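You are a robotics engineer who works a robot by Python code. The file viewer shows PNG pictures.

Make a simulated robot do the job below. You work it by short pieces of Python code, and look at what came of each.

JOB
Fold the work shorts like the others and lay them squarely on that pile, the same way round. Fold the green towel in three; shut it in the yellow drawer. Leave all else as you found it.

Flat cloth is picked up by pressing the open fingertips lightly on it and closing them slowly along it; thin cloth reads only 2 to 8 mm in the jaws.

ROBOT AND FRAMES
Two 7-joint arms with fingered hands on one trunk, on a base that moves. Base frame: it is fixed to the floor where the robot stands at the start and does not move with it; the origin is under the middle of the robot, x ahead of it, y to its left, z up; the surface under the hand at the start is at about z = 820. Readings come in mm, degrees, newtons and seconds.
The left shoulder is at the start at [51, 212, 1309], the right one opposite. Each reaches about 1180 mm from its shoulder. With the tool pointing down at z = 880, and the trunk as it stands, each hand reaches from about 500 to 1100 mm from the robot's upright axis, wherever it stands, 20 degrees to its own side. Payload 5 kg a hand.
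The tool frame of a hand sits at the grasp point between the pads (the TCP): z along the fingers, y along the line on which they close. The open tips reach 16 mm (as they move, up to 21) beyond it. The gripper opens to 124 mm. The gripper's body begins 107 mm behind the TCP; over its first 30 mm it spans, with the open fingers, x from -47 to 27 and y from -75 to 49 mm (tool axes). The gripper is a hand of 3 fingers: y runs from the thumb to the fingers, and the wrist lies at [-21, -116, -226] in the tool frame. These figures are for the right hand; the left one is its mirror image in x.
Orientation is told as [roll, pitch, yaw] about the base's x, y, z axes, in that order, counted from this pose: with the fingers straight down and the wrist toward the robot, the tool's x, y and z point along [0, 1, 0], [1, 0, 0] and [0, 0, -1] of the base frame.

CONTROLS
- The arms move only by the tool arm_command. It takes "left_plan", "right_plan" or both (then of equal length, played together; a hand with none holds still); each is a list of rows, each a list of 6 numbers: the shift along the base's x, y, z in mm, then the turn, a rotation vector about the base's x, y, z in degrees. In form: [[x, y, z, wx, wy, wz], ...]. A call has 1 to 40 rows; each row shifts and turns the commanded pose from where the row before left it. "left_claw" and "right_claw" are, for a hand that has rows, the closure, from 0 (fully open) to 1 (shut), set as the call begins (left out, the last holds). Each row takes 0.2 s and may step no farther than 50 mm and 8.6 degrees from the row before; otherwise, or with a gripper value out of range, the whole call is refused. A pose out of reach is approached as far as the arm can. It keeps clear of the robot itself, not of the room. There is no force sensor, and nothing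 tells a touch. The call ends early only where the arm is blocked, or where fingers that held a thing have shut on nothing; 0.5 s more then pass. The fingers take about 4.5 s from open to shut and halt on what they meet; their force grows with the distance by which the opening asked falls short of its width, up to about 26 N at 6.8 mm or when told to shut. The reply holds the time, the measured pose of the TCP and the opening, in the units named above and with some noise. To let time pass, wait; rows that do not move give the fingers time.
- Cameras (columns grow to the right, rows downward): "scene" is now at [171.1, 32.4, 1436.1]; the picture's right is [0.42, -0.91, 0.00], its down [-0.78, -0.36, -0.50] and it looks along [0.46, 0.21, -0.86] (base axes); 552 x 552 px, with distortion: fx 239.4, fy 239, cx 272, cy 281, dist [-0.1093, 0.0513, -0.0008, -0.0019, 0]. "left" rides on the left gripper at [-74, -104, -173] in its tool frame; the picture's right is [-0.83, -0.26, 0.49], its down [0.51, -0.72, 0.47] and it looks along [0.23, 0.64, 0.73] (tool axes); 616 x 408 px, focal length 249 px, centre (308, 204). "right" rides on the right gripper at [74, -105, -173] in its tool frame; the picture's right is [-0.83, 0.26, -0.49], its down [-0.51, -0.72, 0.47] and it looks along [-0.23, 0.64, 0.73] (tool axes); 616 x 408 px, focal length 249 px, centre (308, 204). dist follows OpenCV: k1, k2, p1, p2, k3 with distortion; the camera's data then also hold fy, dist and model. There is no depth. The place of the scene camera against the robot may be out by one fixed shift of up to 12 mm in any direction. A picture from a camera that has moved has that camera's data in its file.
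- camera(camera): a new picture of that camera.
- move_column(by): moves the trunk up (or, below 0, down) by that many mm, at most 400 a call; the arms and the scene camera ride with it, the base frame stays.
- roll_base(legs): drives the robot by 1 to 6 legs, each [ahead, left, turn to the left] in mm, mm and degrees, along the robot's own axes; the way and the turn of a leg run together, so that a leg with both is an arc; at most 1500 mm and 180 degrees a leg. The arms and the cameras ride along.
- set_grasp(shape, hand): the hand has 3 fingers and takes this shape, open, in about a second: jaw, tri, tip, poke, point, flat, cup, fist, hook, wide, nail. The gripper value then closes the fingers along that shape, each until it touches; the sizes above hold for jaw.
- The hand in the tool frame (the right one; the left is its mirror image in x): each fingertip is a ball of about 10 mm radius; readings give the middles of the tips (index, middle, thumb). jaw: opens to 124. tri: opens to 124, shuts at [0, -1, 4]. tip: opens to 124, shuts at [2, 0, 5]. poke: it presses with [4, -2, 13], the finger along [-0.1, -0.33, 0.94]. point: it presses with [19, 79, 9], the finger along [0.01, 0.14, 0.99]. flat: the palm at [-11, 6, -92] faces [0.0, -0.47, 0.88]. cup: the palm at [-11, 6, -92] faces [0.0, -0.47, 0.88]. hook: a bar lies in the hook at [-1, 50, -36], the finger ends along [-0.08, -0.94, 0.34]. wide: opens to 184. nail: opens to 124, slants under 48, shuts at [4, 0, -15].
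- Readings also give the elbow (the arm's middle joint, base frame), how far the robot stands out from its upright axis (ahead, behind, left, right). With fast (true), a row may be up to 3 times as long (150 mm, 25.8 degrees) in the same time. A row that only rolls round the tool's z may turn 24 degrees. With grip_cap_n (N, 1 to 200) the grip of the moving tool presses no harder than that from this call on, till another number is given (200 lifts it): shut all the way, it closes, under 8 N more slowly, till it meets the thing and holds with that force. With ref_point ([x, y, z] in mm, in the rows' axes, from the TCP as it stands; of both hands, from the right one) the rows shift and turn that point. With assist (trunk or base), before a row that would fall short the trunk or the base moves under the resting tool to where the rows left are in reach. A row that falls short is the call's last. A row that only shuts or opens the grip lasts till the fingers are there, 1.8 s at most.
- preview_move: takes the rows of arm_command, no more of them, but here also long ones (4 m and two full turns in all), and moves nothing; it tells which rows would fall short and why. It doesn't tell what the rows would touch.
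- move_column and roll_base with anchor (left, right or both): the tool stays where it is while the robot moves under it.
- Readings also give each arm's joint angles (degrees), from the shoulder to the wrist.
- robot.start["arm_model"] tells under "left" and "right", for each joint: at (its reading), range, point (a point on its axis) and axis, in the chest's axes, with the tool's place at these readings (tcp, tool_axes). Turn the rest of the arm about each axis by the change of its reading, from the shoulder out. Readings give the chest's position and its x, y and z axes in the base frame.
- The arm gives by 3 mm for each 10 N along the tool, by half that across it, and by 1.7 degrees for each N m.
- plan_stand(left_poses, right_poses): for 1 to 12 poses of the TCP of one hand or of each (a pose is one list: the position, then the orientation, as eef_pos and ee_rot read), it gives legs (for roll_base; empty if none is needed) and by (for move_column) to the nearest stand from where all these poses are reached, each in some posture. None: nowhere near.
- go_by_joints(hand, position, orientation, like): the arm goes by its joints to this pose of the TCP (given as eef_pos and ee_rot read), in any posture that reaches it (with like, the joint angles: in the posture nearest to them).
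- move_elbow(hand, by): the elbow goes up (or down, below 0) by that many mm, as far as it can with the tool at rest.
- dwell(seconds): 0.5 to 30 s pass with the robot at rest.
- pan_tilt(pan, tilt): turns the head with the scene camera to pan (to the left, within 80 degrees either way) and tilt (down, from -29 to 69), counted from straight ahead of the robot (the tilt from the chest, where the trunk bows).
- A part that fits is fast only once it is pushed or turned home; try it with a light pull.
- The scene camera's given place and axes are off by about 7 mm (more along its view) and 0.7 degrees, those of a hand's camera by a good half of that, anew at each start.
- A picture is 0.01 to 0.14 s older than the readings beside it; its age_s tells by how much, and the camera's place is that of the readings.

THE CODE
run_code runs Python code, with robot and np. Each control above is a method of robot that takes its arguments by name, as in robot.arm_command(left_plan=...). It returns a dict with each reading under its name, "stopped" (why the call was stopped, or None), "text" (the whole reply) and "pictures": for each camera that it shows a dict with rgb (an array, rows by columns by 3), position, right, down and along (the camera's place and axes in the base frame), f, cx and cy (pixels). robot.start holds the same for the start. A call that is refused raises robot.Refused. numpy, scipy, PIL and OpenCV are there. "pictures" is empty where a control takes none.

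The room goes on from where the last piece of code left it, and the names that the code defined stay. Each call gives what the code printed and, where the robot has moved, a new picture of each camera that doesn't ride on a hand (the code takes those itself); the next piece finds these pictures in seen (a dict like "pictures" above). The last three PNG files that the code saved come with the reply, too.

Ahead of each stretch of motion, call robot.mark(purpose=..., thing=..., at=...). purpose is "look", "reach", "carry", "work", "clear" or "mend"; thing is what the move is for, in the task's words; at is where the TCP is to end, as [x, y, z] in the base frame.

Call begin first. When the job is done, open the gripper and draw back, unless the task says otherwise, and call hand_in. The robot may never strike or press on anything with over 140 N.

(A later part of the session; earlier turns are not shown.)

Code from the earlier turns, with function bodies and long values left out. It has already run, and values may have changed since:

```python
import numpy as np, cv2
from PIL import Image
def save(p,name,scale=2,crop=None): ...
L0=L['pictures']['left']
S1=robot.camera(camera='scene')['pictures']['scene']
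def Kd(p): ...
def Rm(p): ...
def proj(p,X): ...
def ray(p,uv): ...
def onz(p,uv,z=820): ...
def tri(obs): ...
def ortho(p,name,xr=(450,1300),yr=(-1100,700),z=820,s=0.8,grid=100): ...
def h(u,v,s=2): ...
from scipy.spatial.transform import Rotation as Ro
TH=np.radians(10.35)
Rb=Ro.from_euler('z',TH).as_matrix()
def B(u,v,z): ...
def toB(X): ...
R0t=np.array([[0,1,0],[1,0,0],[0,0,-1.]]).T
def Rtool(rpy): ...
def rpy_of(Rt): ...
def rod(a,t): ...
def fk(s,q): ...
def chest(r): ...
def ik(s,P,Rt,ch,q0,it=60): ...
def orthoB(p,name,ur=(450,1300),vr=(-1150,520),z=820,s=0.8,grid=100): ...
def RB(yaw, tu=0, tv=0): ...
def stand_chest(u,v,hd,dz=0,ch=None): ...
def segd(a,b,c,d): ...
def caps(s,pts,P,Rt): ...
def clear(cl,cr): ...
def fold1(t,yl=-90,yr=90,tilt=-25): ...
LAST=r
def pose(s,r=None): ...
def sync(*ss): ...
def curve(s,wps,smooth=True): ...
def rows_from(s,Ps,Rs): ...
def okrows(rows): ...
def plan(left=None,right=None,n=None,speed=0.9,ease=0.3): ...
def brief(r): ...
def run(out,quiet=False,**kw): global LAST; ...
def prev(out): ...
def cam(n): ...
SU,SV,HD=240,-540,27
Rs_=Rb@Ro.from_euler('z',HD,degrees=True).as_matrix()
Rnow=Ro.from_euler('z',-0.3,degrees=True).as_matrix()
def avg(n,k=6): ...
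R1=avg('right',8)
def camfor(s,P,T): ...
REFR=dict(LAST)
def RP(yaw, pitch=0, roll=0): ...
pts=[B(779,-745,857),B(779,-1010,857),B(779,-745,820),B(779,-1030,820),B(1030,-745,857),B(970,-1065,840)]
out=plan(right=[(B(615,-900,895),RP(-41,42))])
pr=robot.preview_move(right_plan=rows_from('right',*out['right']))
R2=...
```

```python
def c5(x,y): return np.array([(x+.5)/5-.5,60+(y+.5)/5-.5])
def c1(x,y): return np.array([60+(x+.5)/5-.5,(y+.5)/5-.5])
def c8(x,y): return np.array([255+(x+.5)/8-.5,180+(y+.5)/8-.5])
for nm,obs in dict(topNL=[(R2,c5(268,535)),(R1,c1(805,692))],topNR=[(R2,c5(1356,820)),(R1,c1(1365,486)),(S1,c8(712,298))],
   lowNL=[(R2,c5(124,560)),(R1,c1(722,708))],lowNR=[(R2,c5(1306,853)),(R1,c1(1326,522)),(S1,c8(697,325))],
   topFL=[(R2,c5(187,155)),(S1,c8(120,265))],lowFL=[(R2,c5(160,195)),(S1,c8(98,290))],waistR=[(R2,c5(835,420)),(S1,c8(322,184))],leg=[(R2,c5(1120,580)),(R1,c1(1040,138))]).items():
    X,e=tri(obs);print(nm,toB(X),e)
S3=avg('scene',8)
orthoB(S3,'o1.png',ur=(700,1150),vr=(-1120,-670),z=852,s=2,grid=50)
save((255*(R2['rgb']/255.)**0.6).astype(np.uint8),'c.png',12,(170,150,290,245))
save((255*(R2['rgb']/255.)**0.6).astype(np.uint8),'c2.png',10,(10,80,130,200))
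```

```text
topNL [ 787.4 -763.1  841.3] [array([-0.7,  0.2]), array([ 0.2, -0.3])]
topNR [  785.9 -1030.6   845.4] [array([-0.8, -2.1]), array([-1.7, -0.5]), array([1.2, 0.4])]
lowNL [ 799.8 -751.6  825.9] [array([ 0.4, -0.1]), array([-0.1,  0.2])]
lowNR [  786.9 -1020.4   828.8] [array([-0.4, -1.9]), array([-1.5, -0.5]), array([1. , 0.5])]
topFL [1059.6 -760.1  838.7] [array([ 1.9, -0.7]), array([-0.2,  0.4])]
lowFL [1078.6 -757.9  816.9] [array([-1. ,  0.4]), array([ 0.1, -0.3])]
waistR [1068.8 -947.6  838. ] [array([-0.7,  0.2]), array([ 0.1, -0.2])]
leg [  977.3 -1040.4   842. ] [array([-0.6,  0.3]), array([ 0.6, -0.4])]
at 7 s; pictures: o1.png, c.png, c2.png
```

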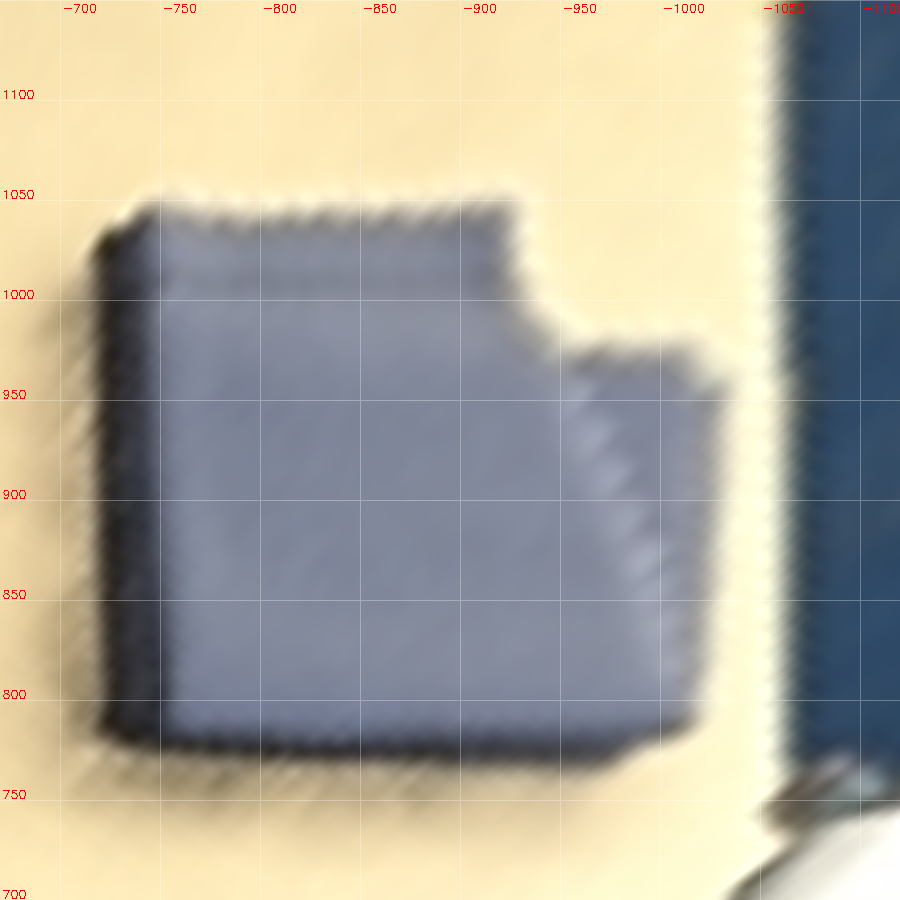

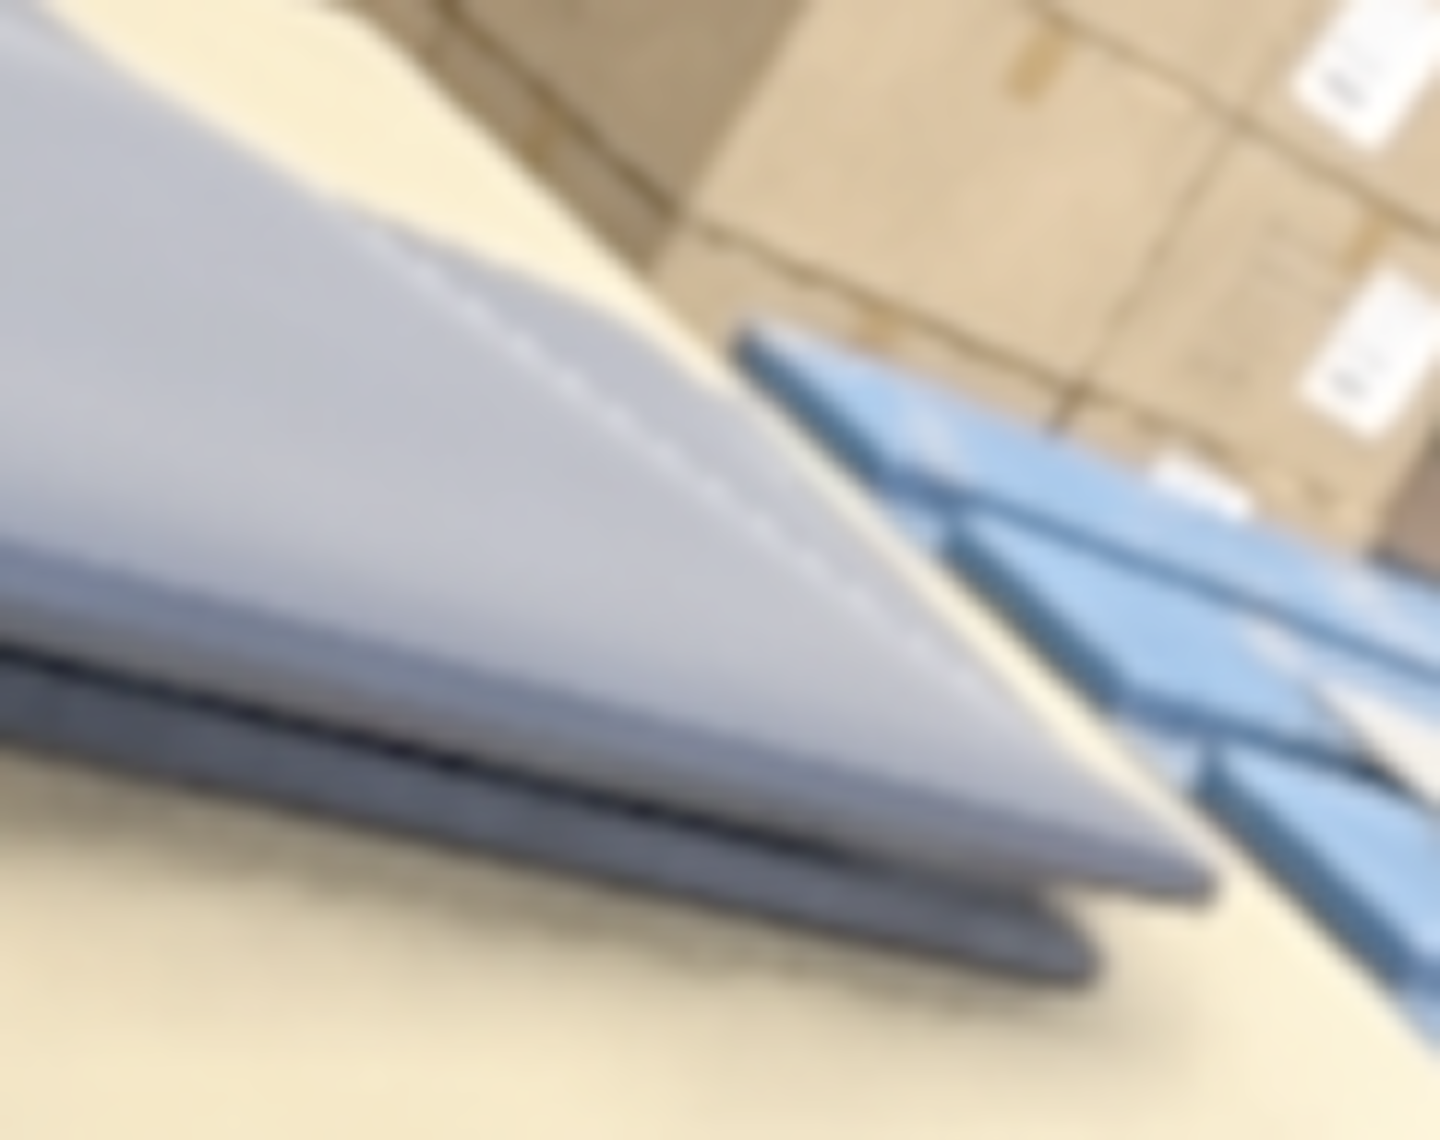

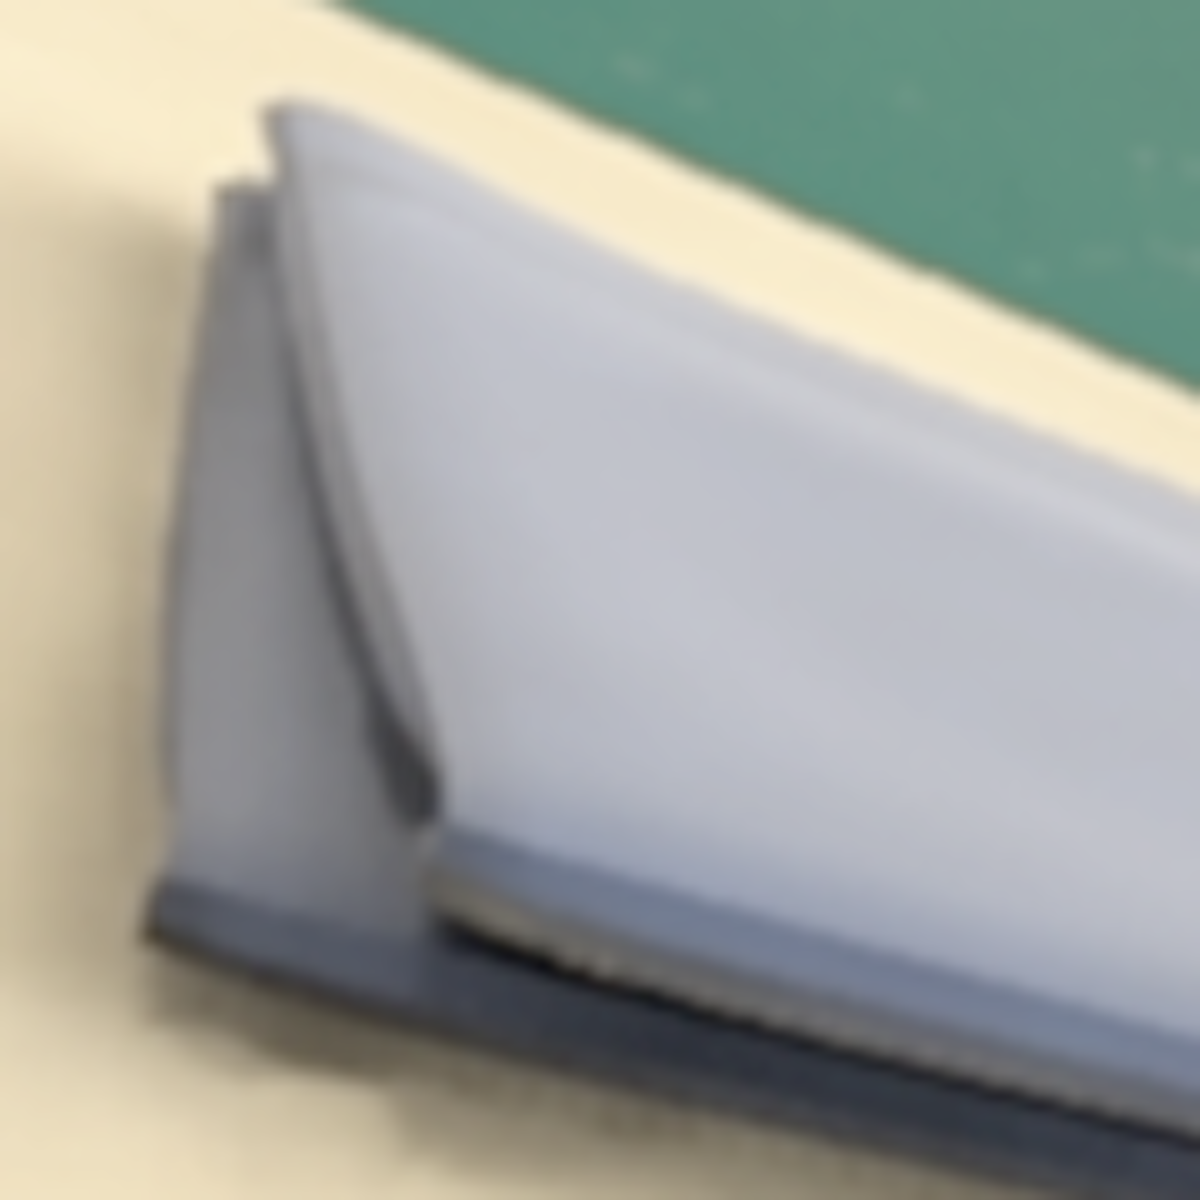

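```python
Pr=Rnow@Rs_.T@(B(1040,-150,935)-B(SU,SV,0));Tr=Rnow@Rs_.T@RB(90)
out=plan(right=[(B(680,-720,935),RP(-20,25)),(Pr,Tr)])
pr=robot.preview_move(right_plan=rows_from('right',*out['right']));print(pr['text'],len(out['right'][0]))
def arc_leg(u,v,hd):
    x,y,h0=LAST['robot x, y, heading'];d=Ro.from_euler('z',-h0,degrees=True).as_matrix()@(B(u,v,0)-[x,y,0])
    th=np.radians(hd+np.degrees(TH)-h0);k=np.sinc(th/2/np.pi)
    d=Ro.from_euler('z',-th/2).as_matrix()@d/k
    return [float(d[0]),float(d[1]),float(np.degrees(th))]
if 'fall short' not in pr['text']:
    robot.mark(purpose="reach",thing="work shorts",at=list(B(1040,-150,935)))
    r=run(out,right_claw=0.45)
    leg=arc_leg(SU,SV,HD);print(leg)
    r=robot.roll_base(legs=[leg]);LAST=r;sync();print(r['text']);brief(r)
    x,y,h0=r['robot x, y, heading'];print(toB([x,y,0]),h0-10.35)
```

```text
every row is in reach
right fingertips at the last pose, as now bent (base frame): [[914.0, 47.0, 931.0], [937.0, 36.0, 930.0], [857.0, -84.0, 933.0]] 18
t 12.1 stopped None
  left uvz [634.4 191.9 930.4] dev [-0.3 -0.4  0.4] rot [   0.     0.  -127.7] w 123.5 q [55.4, 49.8, -31.1, 98.3, 97.2, -101.5, -81.5] elb [ 360.  509. 1064.]
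  right uvz [ 871.8 -179.1  935. ] dev [0.2 0.7 0. ] rot [ 0.1  0.1 52.3] w 68.2 q [100.3, 24.5, -91.6, 62.8, 103.7, -48.1, -32.3] elb [ 418. -460. 1233.]
["right joints allow a turn about the tool's z of: [170.0, -50.0]"]
[161.32094411798235, -579.3838164247406, 37.65]
time_s: 17.5
left_eef_pos: [616.6, 114.5, 930.0]
left_ee_rot: [-0.1, 0.0, -80.5]
left_grip_width: 123.5
left_shape: jaw
left_fingertips: [[-9.9, 70.5, 3.7], [16.0, 71.0, 4.9], [0.3, -72.5, 1.5]]
left_joint angles: [55.4, 49.8, -31.1, 98.3, 97.2, -101.5, -81.5]
left_elbow: [197.0, 129.1, 1064.0]
right_eef_pos: [1050.4, 35.9, 933.5]
right_ee_rot: [0.1, 0.1, 99.4]
right_grip_width: 68.2
right_shape: jaw
right_fingertips: [[8.6, 43.3, 4.5], [-14.7, 43.8, 4.9], [0.2, -46.0, 3.6]]
right_joint angles: [100.2, 24.5, -91.6, 62.7, 103.7, -48.1, -32.4]
right_elbow: [946.9, -486.9, 1232.1]
trunk travel left (down, up): [-497.0, 67.0]
robot x, y, heading: [326.3, -481.2, 37.0]
stands out: [960.0, 260.0, 660.0, 460.0]
chest position: [351.8, -462.5, 1316.4]
chest axes: [[0.7523, 0.5628, -0.3425], [-0.5988, 0.8009, 0.0008], [0.2747, 0.2045, 0.9395]]
head pan, tilt: [-28.0, 45.0]
t 17.5 stopped None
  left uvz [627.1   1.9 930. ] dev [0. 0. 0.] rot [ -0.1   0.  -90.8] w 123.5 q [55.4, 49.8, -31.1, 98.3, 97.2, -101.5, -81.5] elb [ 217.   92. 1064.]
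  right uvz [1039.8 -153.4  933.5] dev [0. 0. 0.] rot [ 0.1  0.1 89.1] w 68.2 q [100.2, 24.5, -91.6, 62.7, 103.7, -48.1, -32.4] elb [ 844. -649. 1232.]
[ 234.5 -532.     0. ] 26.65
at 17 s; pictures: scene
```

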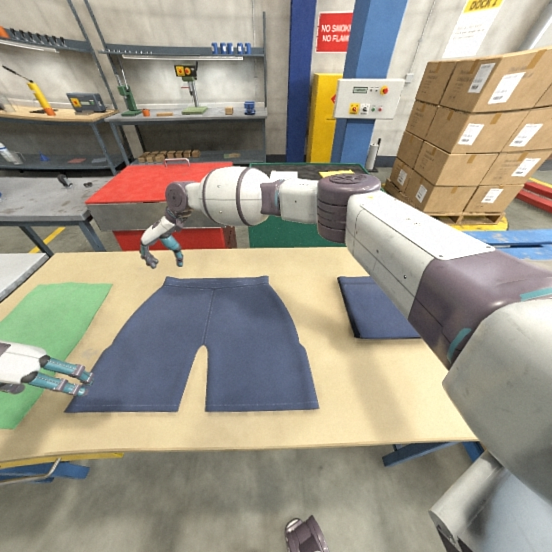

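```python
S4=avg('scene');R3=avg('right',3);L3=avg('left',3)
def tips(s,r=None):
    r=r or LAST;P,T=pose(s,r);return np.array(r[s+'_fingertips'])@T.T+P
def marks(p,pts,name,scale=2,crop=None,gam=1.0):
    im=(255*(p['rgb']/255.)**gam).astype(np.uint8);o=np.zeros(2)
    if crop: im=im[crop[1]:crop[3],crop[0]:crop[2]];o=np.array(crop[:2])
    im=cv2.resize(im,None,fx=scale,fy=scale,interpolation=cv2.INTER_CUBIC)
    if len(pts):
        for q in proj(p,pts):
            c=((q-o+0.5)*scale-0.5).round().astype(int);cv2.circle(im,(int(c[0]),int(c[1])),3,(255,0,0),-1)
    Image.fromarray(im).save(name)
marks(S4,np.r_[tips('left'),tips('right')],'s.png',4,(20,220,340,440))
orthoB(S4,'o0.png',ur=(500,1200),vr=(-1100,200),z=826,s=1.1,grid=50)
a=orthoB(R3,None,ur=(850,1200),vr=(-350,50),z=828,s=2,grid=50)
orthoB(R3,'o1.png',ur=(550,1200),vr=(-450,350),z=828,s=1.5,grid=50)
print(L3['rgb'].mean())
```

```text
35.71308542356336
at 17 s; pictures: s.png, o0.png, o1.png
```

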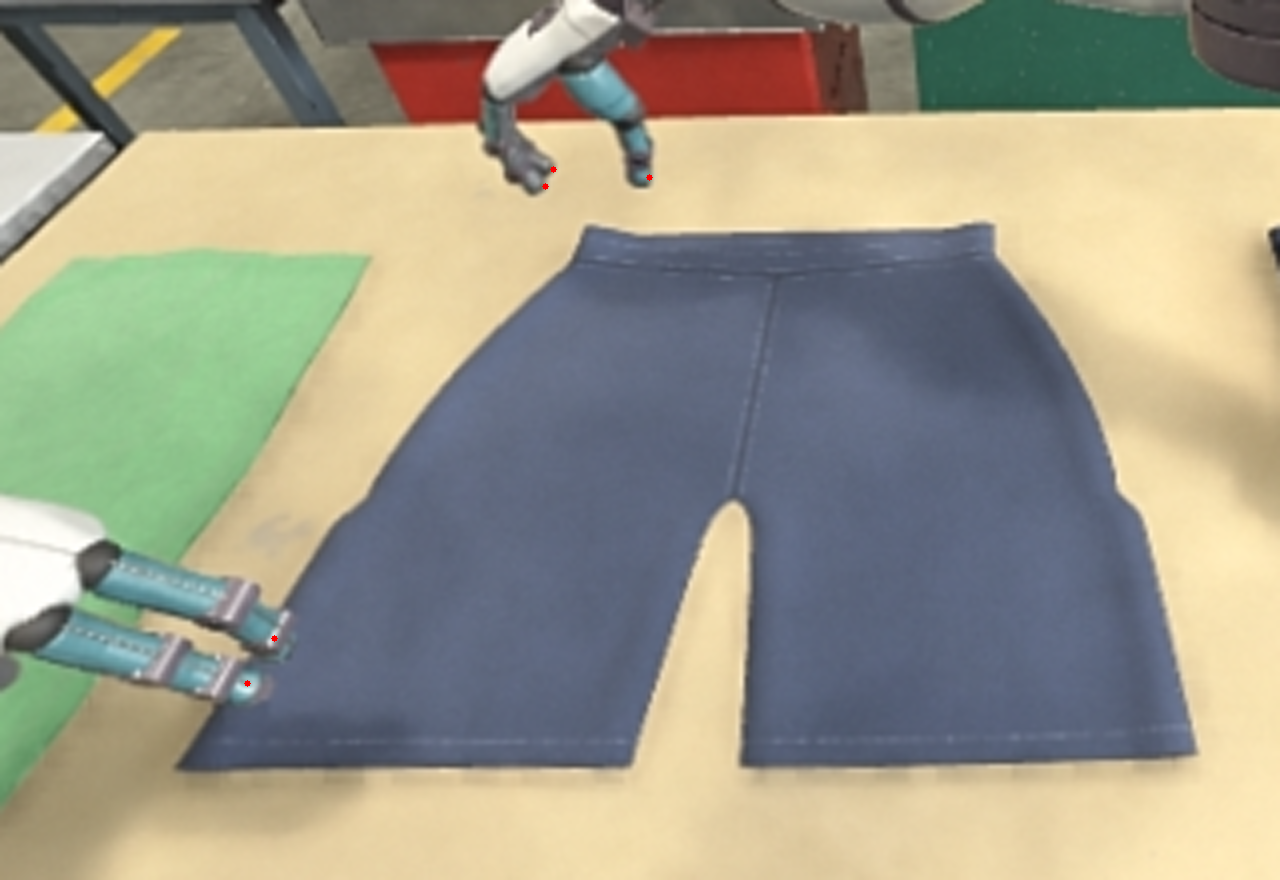

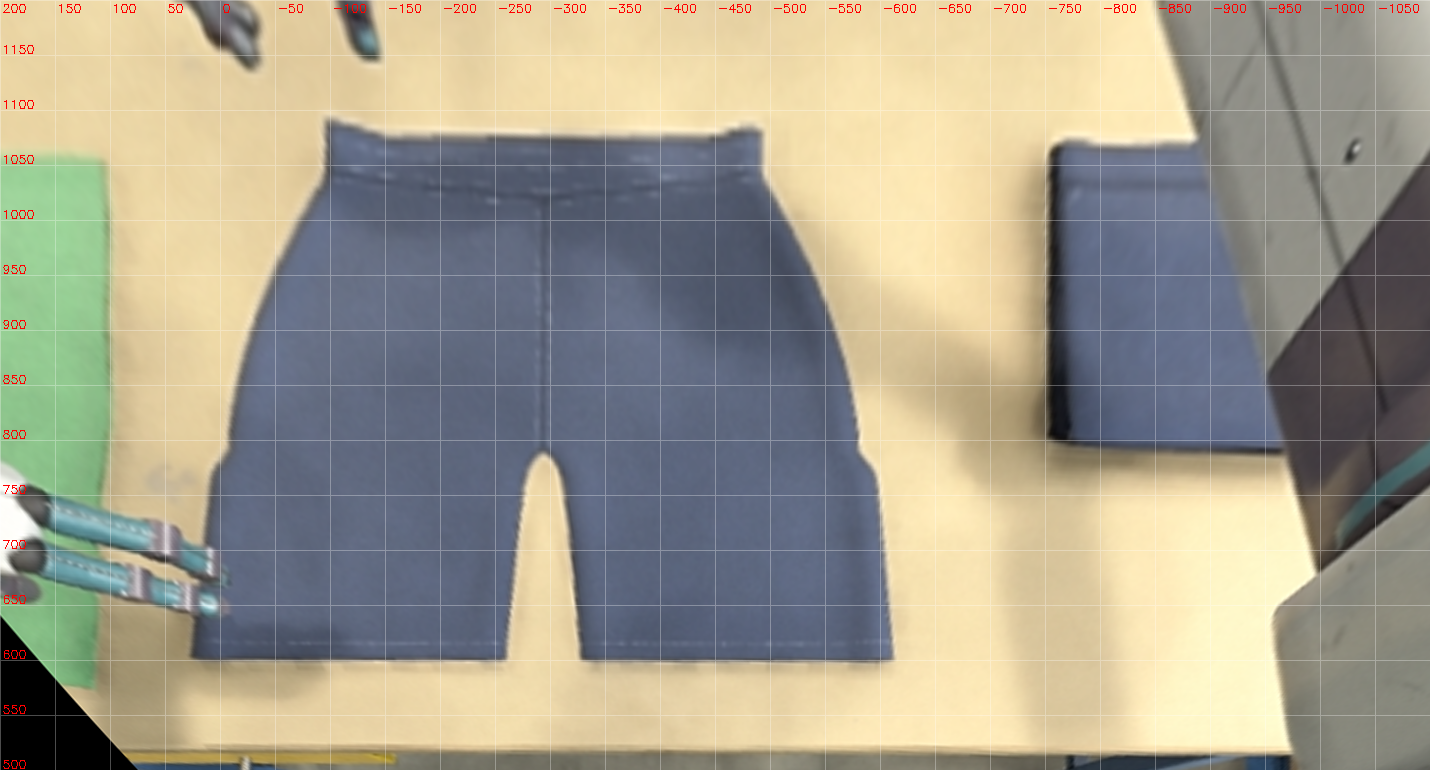

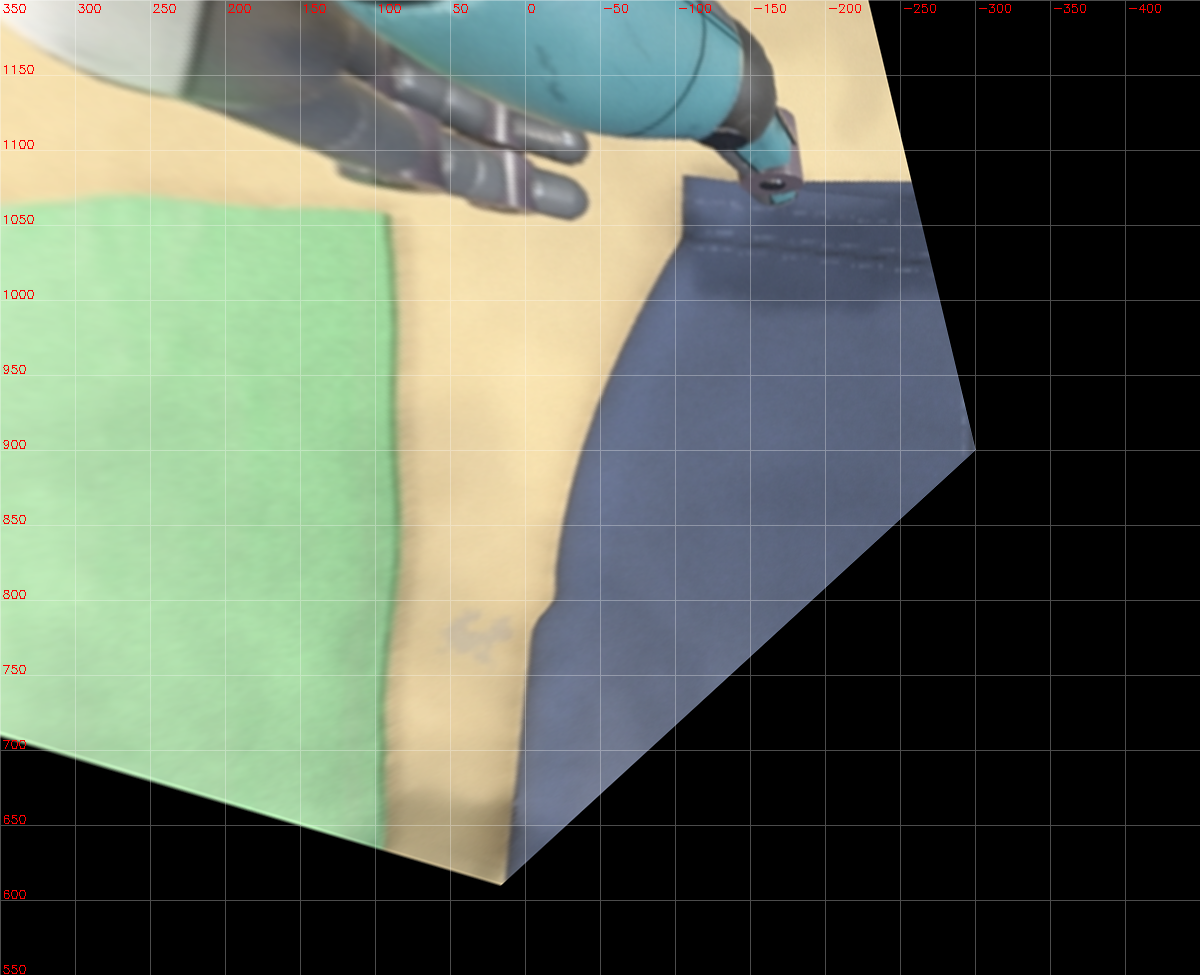

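```python
VC=-294
def arcpt(t,u,v0,v1,z0,z1,hh):
    a=np.pi*t;c=(1-np.cos(a))/2
    return B(u,v0+(v1-v0)*c,z0+(z1-z0)*c+hh*np.sin(a))
def f1(t):
    return ((arcpt(t,630,-33,-505,836,866,205),RB(-90,25*t)),(arcpt(t,1048,-152,-392,836,866,100),RB(90,25*t)))
ts=np.linspace(0,1,13)
wl=[(B(630,-11,836),RB(-90))]+[f1(t)[0] for t in ts];wr=[(B(1048,-130,836),RB(90))]+[f1(t)[1] for t in ts]
o={'left':([w[0] for w in wl],[w[1] for w in wl]),'right':([w[0] for w in wr],[w[1] for w in wr])}
pr=robot.preview_move(**{s+'_plan':rows_from(s,*x) for s,x in o.items()});print(pr['text'])
ch=chest(LAST);ql=np.array(LAST['left_joint angles']);qr=np.array(LAST['right_joint angles'])
for a,b in zip(wl,wr):
    ql,el,pl=ik('left',*a,ch,ql);qr,er,pr_=ik('right',*b,ch,qr);print(ql,round(el),qr,round(er),round(clear(caps('left',pl,*a),caps('right',pr_,*b))))
```

```text
every row is in reach
left fingertips at the last pose, as now bent (base frame): [[712.0, -447.0, 833.0], [737.0, -442.0, 832.0], [698.0, -318.0, 895.0]]
right fingertips at the last pose, as now bent (base frame): [[1085.0, -159.0, 881.0], [1108.0, -154.0, 881.0], [1108.0, -237.0, 844.0]]
[ 58.9  53.7 -48.7  94.5  99.3 -86.6 -87.5] 0 [ 88.   16.6 -76.8  49.2  93.7 -51.1 -42. ] 0 283
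[ 61.9  55.  -54.4  97.  101.  -82.7 -85.6] 0 [ 85.1  19.1 -71.1  53.1  88.5 -53.6 -40.9] 0 283
[ 67.5  57.4 -57.2 102.1 102.5 -83.2 -80.2] 0 [ 85.3  21.3 -69.8  57.   88.9 -53.7 -39.7] 0 283
[ 73.6  58.5 -60.3 107.8 103.5 -83.4 -73.5] 0 [ 85.2  24.3 -68.3  61.5  89.4 -53.9 -38.7] 0 283
[ 79.7  58.  -63.4 113.5 103.8 -83.3 -65.6] 0 [ 84.7  27.7 -66.7  66.1  90.3 -53.9 -38.1] 0 283
[ 85.6  55.7 -66.7 118.8 103.3 -82.8 -56.6] 0 [ 83.8  31.5 -64.8  70.5  91.6 -53.9 -38.2] 0 283
[ 90.6  51.3 -70.  123.2 101.8 -82.1 -47. ] 0 [ 82.3  35.3 -62.8  74.4  93.4 -53.6 -39.1] 0 283
[ 94.4  45.3 -73.4 126.4  99.1 -81.1 -37.2] 0 [ 80.3  39.  -60.5  77.7  95.7 -53.1 -41. ] 0 283
[ 96.7  38.1 -77.  128.1  95.1 -80.2 -28. ] 0 [ 77.6  42.4 -58.2  80.1  98.4 -52.4 -43.8] 0 283
[ 97.4  30.5 -80.7 128.3  90.1 -79.7 -20.1] 0 [ 73.6  44.7 -54.   81.6 100.3 -52.4 -47.2] 0 260
[ 96.9  23.6 -84.9 127.1  84.6 -79.3 -14.2] 0 [ 68.4  45.6 -48.4  82.1 101.4 -53.1 -51.2] 0 225
[ 95.3  18.  -89.4 124.8  79.  -78.7 -10.4] 0 [ 63.   45.3 -42.4  81.7 102.1 -54.1 -55.4] 0 200
[ 92.9  14.1 -94.  121.8  73.7 -78.   -8.6] 0 [ 58.2  43.7 -36.7  80.3 102.3 -55.3 -59.8] 0 182
[ 90.1  12.1 -98.3 118.5  68.8 -76.8  -8.5] 0 [ 54.4  41.1 -31.9  78.1 102.3 -56.5 -64.3] 0 168
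at 17 s; pictures: scene
```

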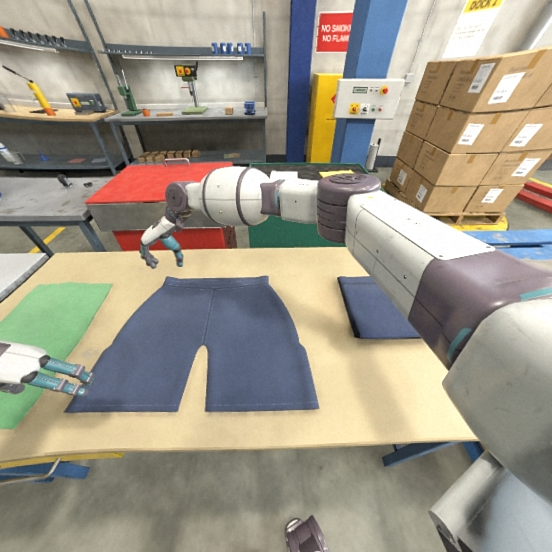

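```python
robot.mark(purpose="reach",thing="work shorts",at=list(B(630,-12,836)))
r=run(plan(left=[(B(630,-12,843),RB(-90))],right=[(B(1048,-132,843),RB(90))],n=12),left_claw=0.565,right_claw=0.565)
print(toB(tips('left')),toB(tips('right')),r['left_fingertips'],r['right_fingertips'])
S5=avg('scene',4);R4=avg('right',3);L4=avg('left',2)
marks(S5,[],'s.png',4,(20,220,340,440));marks(R4,tips('right'),'r.png',2);marks(L4,tips('left'),'l.png',2)
```

```text
t 21.0 stopped None
  left uvz [628.3 -11.7 843.2] dev [-1.7  0.3  0.2] rot [  0.    0.1 -90.3] w 54.1 q [50.6, 47.5, -33.4, 95.1, 91.9, -96.2, -86.1] elb [ 210.   72. 1033.]
  right uvz [1047.3 -132.6  843.8] dev [-0.7 -0.6  0.8] rot [-0.2  0.1 90.2] w 54.7 q [93.6, 18.0, -89.5, 50.6, 105.0, -46.2, -42.3] elb [ 823. -601. 1178.]
["left joints allow a turn about the tool's z of: [110.0, -240.0]", "right joints allow a turn about the tool's z of: [20.0, -30.0]"]
[[620.5 -48.1 838.2]
 [643.2 -47.7 838.6]
 [628.7  26.9 840.2]] [[1038.4  -95.3  838.3]
 [1063.2  -95.9  838.4]
 [1047.8 -170.6  840.7]] [[-7.6, 36.5, 4.9], [15.1, 35.9, 4.5], [0.1, -38.6, 3.1]] [[8.8, 37.4, 5.4], [-16.0, 36.7, 5.4], [-0.4, -38.0, 3.2]]
at 21 s; pictures: scene, s.png, r.png, l.png
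```

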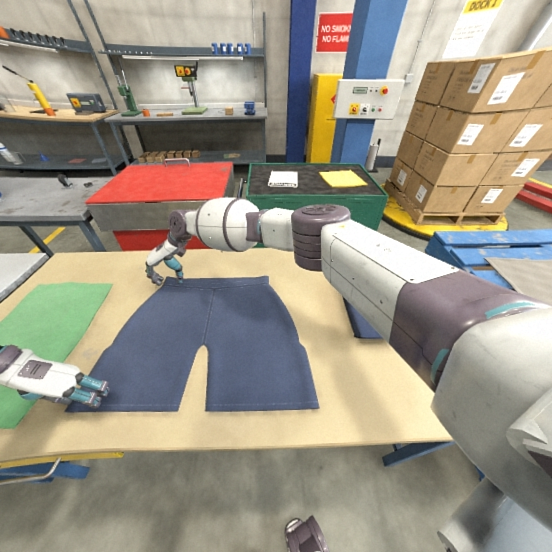

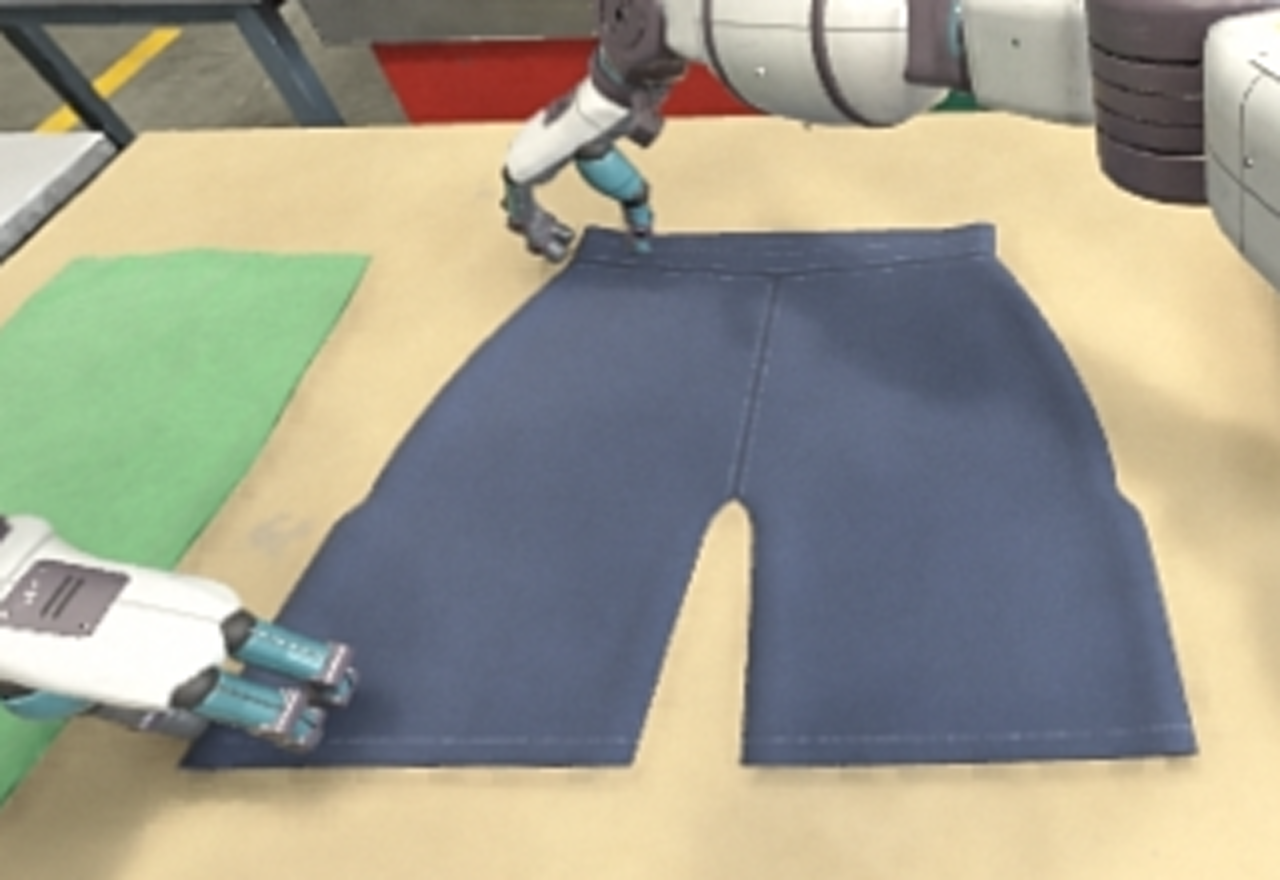

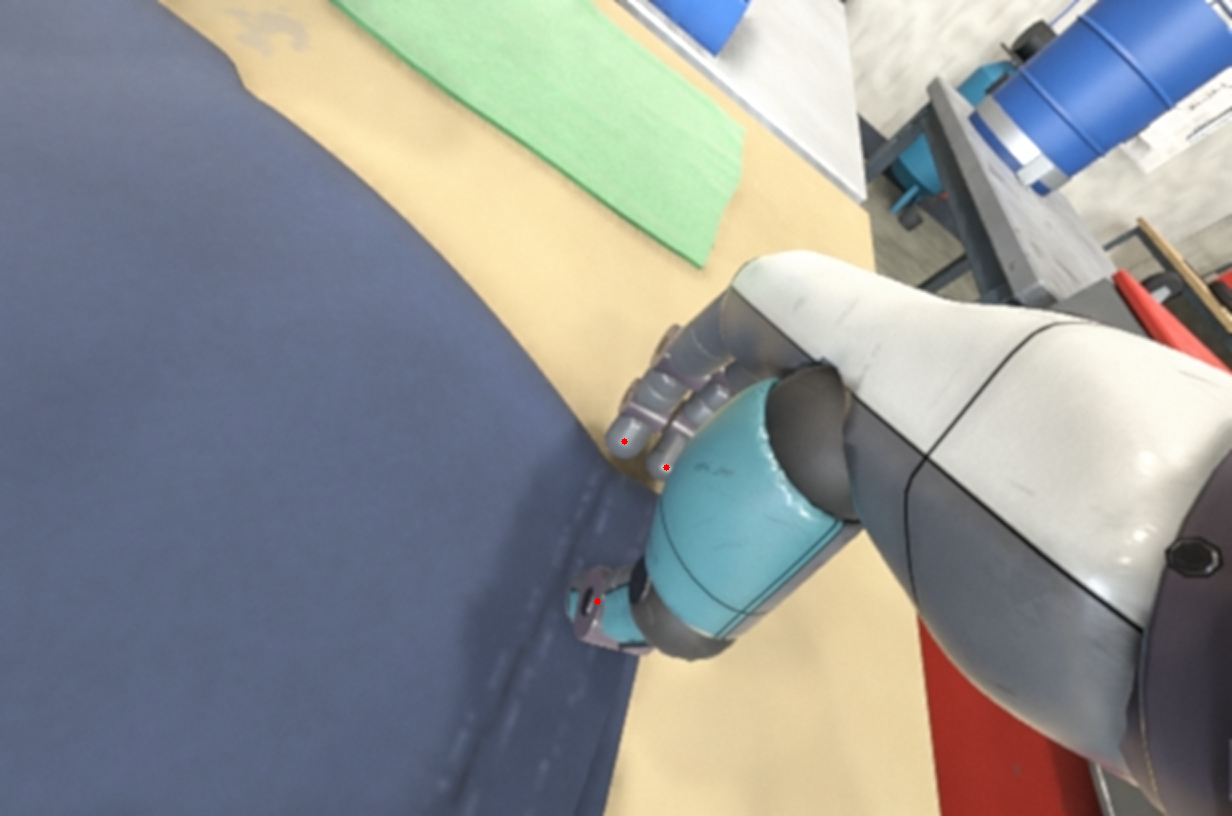

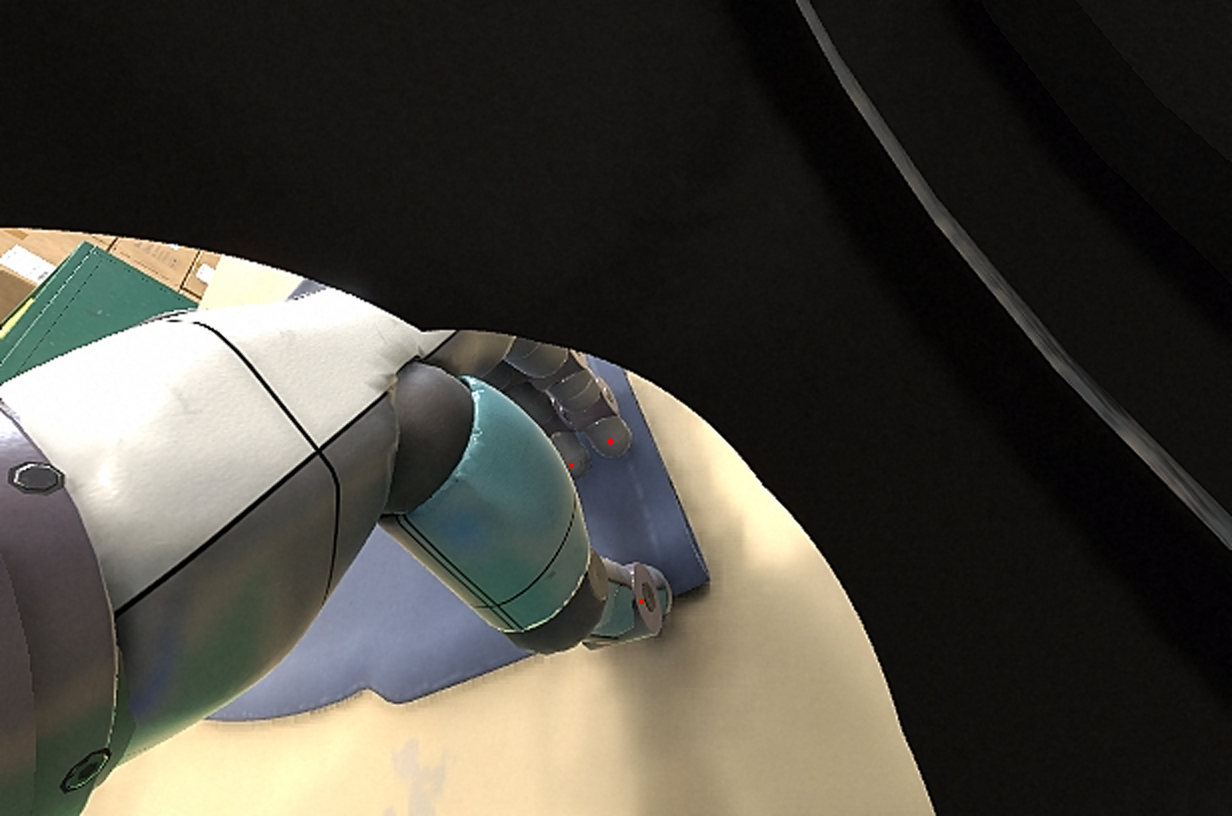

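```python
print(toB(onz(R4,[h(612,466),h(657,492)],828)),toB(onz(L4,[h(709,584),h(540,654)],826)))
r=run(plan(left=[(B(631,-14,834),RB(-90))],right=[(B(1049,-137,834),RB(90))],n=3))
print(toB(tips('left')),toB(tips('right')),r['left_fingertips'],r['right_fingertips'])
```

```text
[[1040.4 -104.1  828. ]
 [1067.2 -103.9  828. ]] [[605.1  27.6 826. ]
 [686.4  22.6 826. ]]
t 22.2 stopped None
  left uvz [629.7 -13.7 838. ] dev [-1.3  0.3  4. ] rot [ -0.   -0.4 -89.9] w 52.6 q [50.2, 47.1, -33.4, 94.6, 91.9, -95.7, -86.2] elb [ 211.   70. 1031.]
  right uvz [1047.4 -137.7  834.6] dev [-1.6 -0.7  0.6] rot [-0.2  0.1 90.2] w 54.7 q [92.8, 18.2, -89.1, 50.3, 104.9, -45.9, -43.1] elb [ 823. -604. 1172.]
["left joints allow a turn about the tool's z of: [110.0, -240.0]", "right joints allow a turn about the tool's z of: [20.0, -30.0]"]
[[621.1 -49.5 833.1]
 [644.5 -49.4 833.8]
 [629.7  24.9 834.6]] [[1038.5 -100.4  829.1]
 [1063.3 -101.   829.2]
 [1047.9 -175.7  831.5]] [[-8.7, 35.8, 5.2], [14.7, 35.8, 4.5], [0.1, -38.6, 3.1]] [[8.8, 37.4, 5.4], [-16.0, 36.7, 5.4], [-0.4, -38.0, 3.2]]
at 22 s; pictures: scene
```

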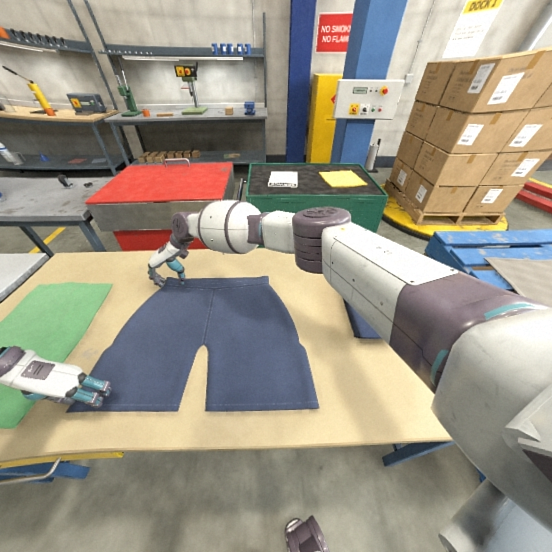

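```python
r=run(plan(right=[(B(1049,-137,828.5),RB(90))],n=2))
print(toB(tips('right')),r['right_fingertips'])
R4=avg('right',3);L4=avg('left',2)
marks(R4,[],'r.png',5,(230,170,400,350));marks(L4,[],'l.png',5,(230,170,400,350))
```

```text
t 23.1 stopped None
  left uvz [629.7 -14.  838. ] dev [-1.3  0.   4. ] rot [  0.1  -0.4 -89.9] w 54.2 q [50.2, 47.1, -33.4, 94.6, 91.8, -95.6, -86.2] elb [ 211.   70. 1030.]
  right uvz [1047.8 -137.8  833.2] dev [-1.2 -0.8  4.7] rot [-0.3  0.3 90.2] w 53.9 q [92.7, 17.9, -89.1, 49.9, 104.8, -46.1, -43.2] elb [ 822. -602. 1171.]
["right joints allow a turn about the tool's z of: [20.0, -20.0]"]
[[1038.9 -100.4  827.6]
 [1063.7 -101.1  827.7]
 [1048.5 -176.5  829.5]] [[8.8, 37.4, 5.4], [-16.0, 36.7, 5.4], [-0.6, -38.7, 3.9]]
at 23 s; pictures: scene, r.png, l.png
```

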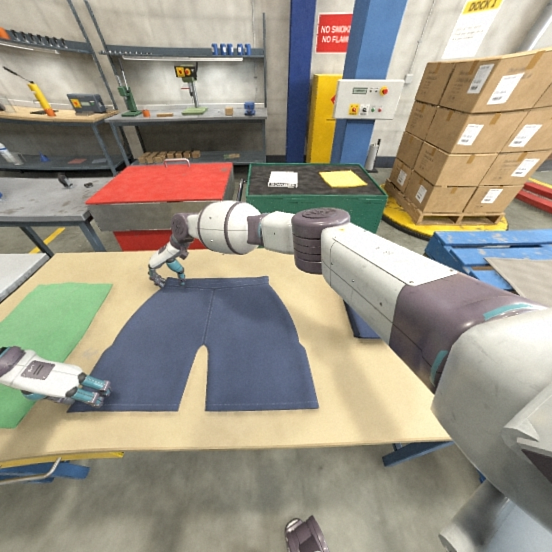

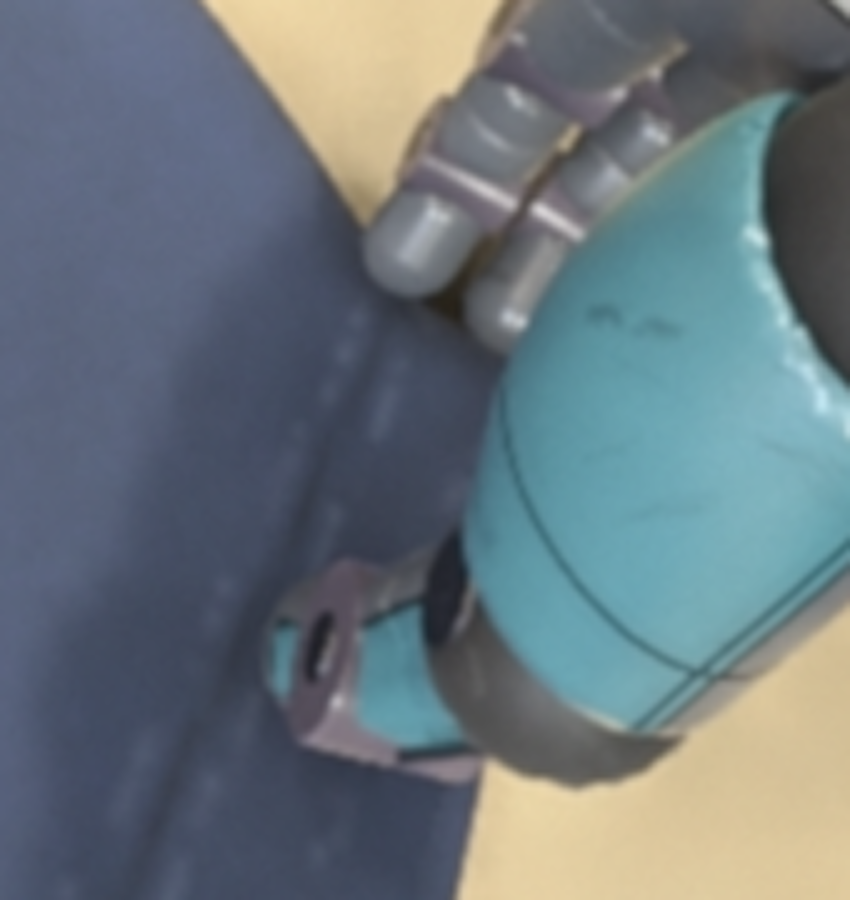

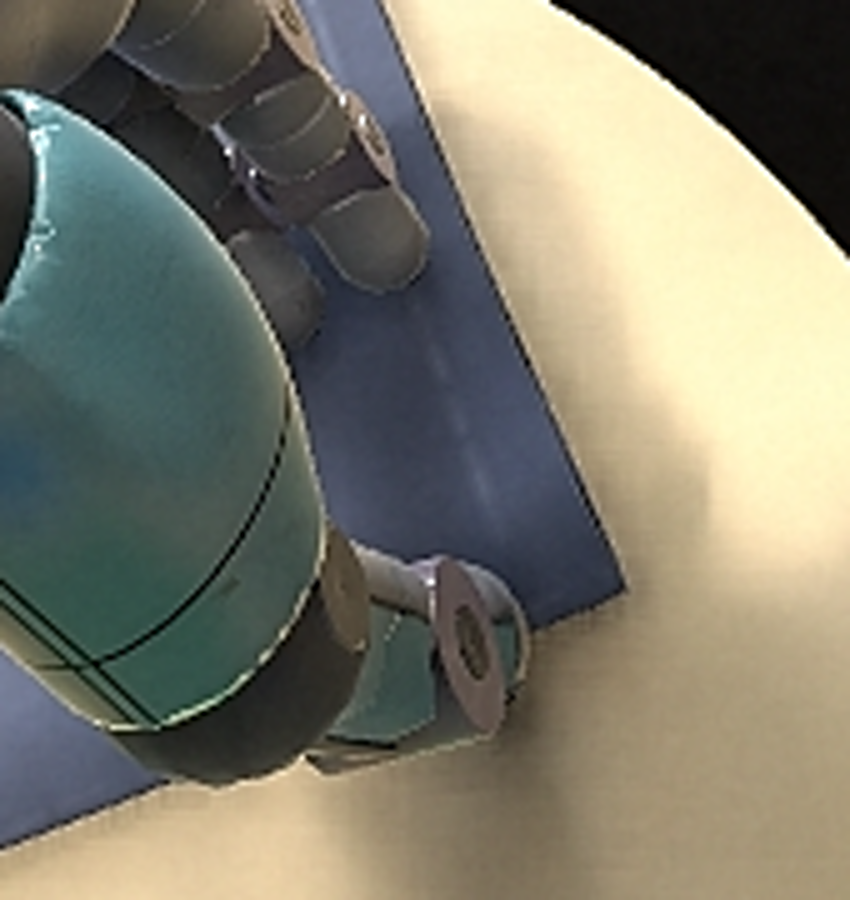

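```python
robot.mark(purpose="work",thing="work shorts",at=list(B(631,-30,836)))
r=run(plan(left=[(B(631,-30,835.5),RB(-90))],right=[(B(1049,-153,830.5),RB(90))],n=12,ease=0),left_claw=1,right_claw=1)
print(r['left_fingertips'],r['right_fingertips'])
R4=avg('right',3);L4=avg('left',2);S5=avg('scene',4)
marks(R4,[],'r.png',4,(200,150,420,370));marks(L4,[],'l.png',4,(200,150,420,370));marks(S5,[],'s.png',4,(20,220,340,440))
```

```text
t 26.0 stopped None
  left uvz [629.8 -30.  838.2] dev [-1.2 -0.   2.7] rot [  0.   -0.1 -89.9] w 0.0 q [49.7, 46.8, -33.7, 96.7, 91.2, -95.0, -84.3] elb [ 210.   68. 1027.]
  right uvz [1046.6 -152.7  834.3] dev [-2.4  0.3  3.8] rot [-0.2  0.1 90.2] w 0.0 q [93.0, 20.3, -90.1, 53.2, 105.2, -45.3, -42.4] elb [ 827. -621. 1174.]
["left joints allow a turn about the tool's z of: [110.0, -230.0]", "right joints allow a turn about the tool's z of: [20.0, -30.0]"]
[[-9.4, 7.1, 4.6], [15.2, 5.3, 4.6], [-0.5, -13.8, 3.7]] [[12.2, 5.9, 5.8], [-16.4, 5.7, 5.4], [1.5, -14.0, 3.7]]
at 26 s; pictures: scene, r.png, l.png, s.png
```

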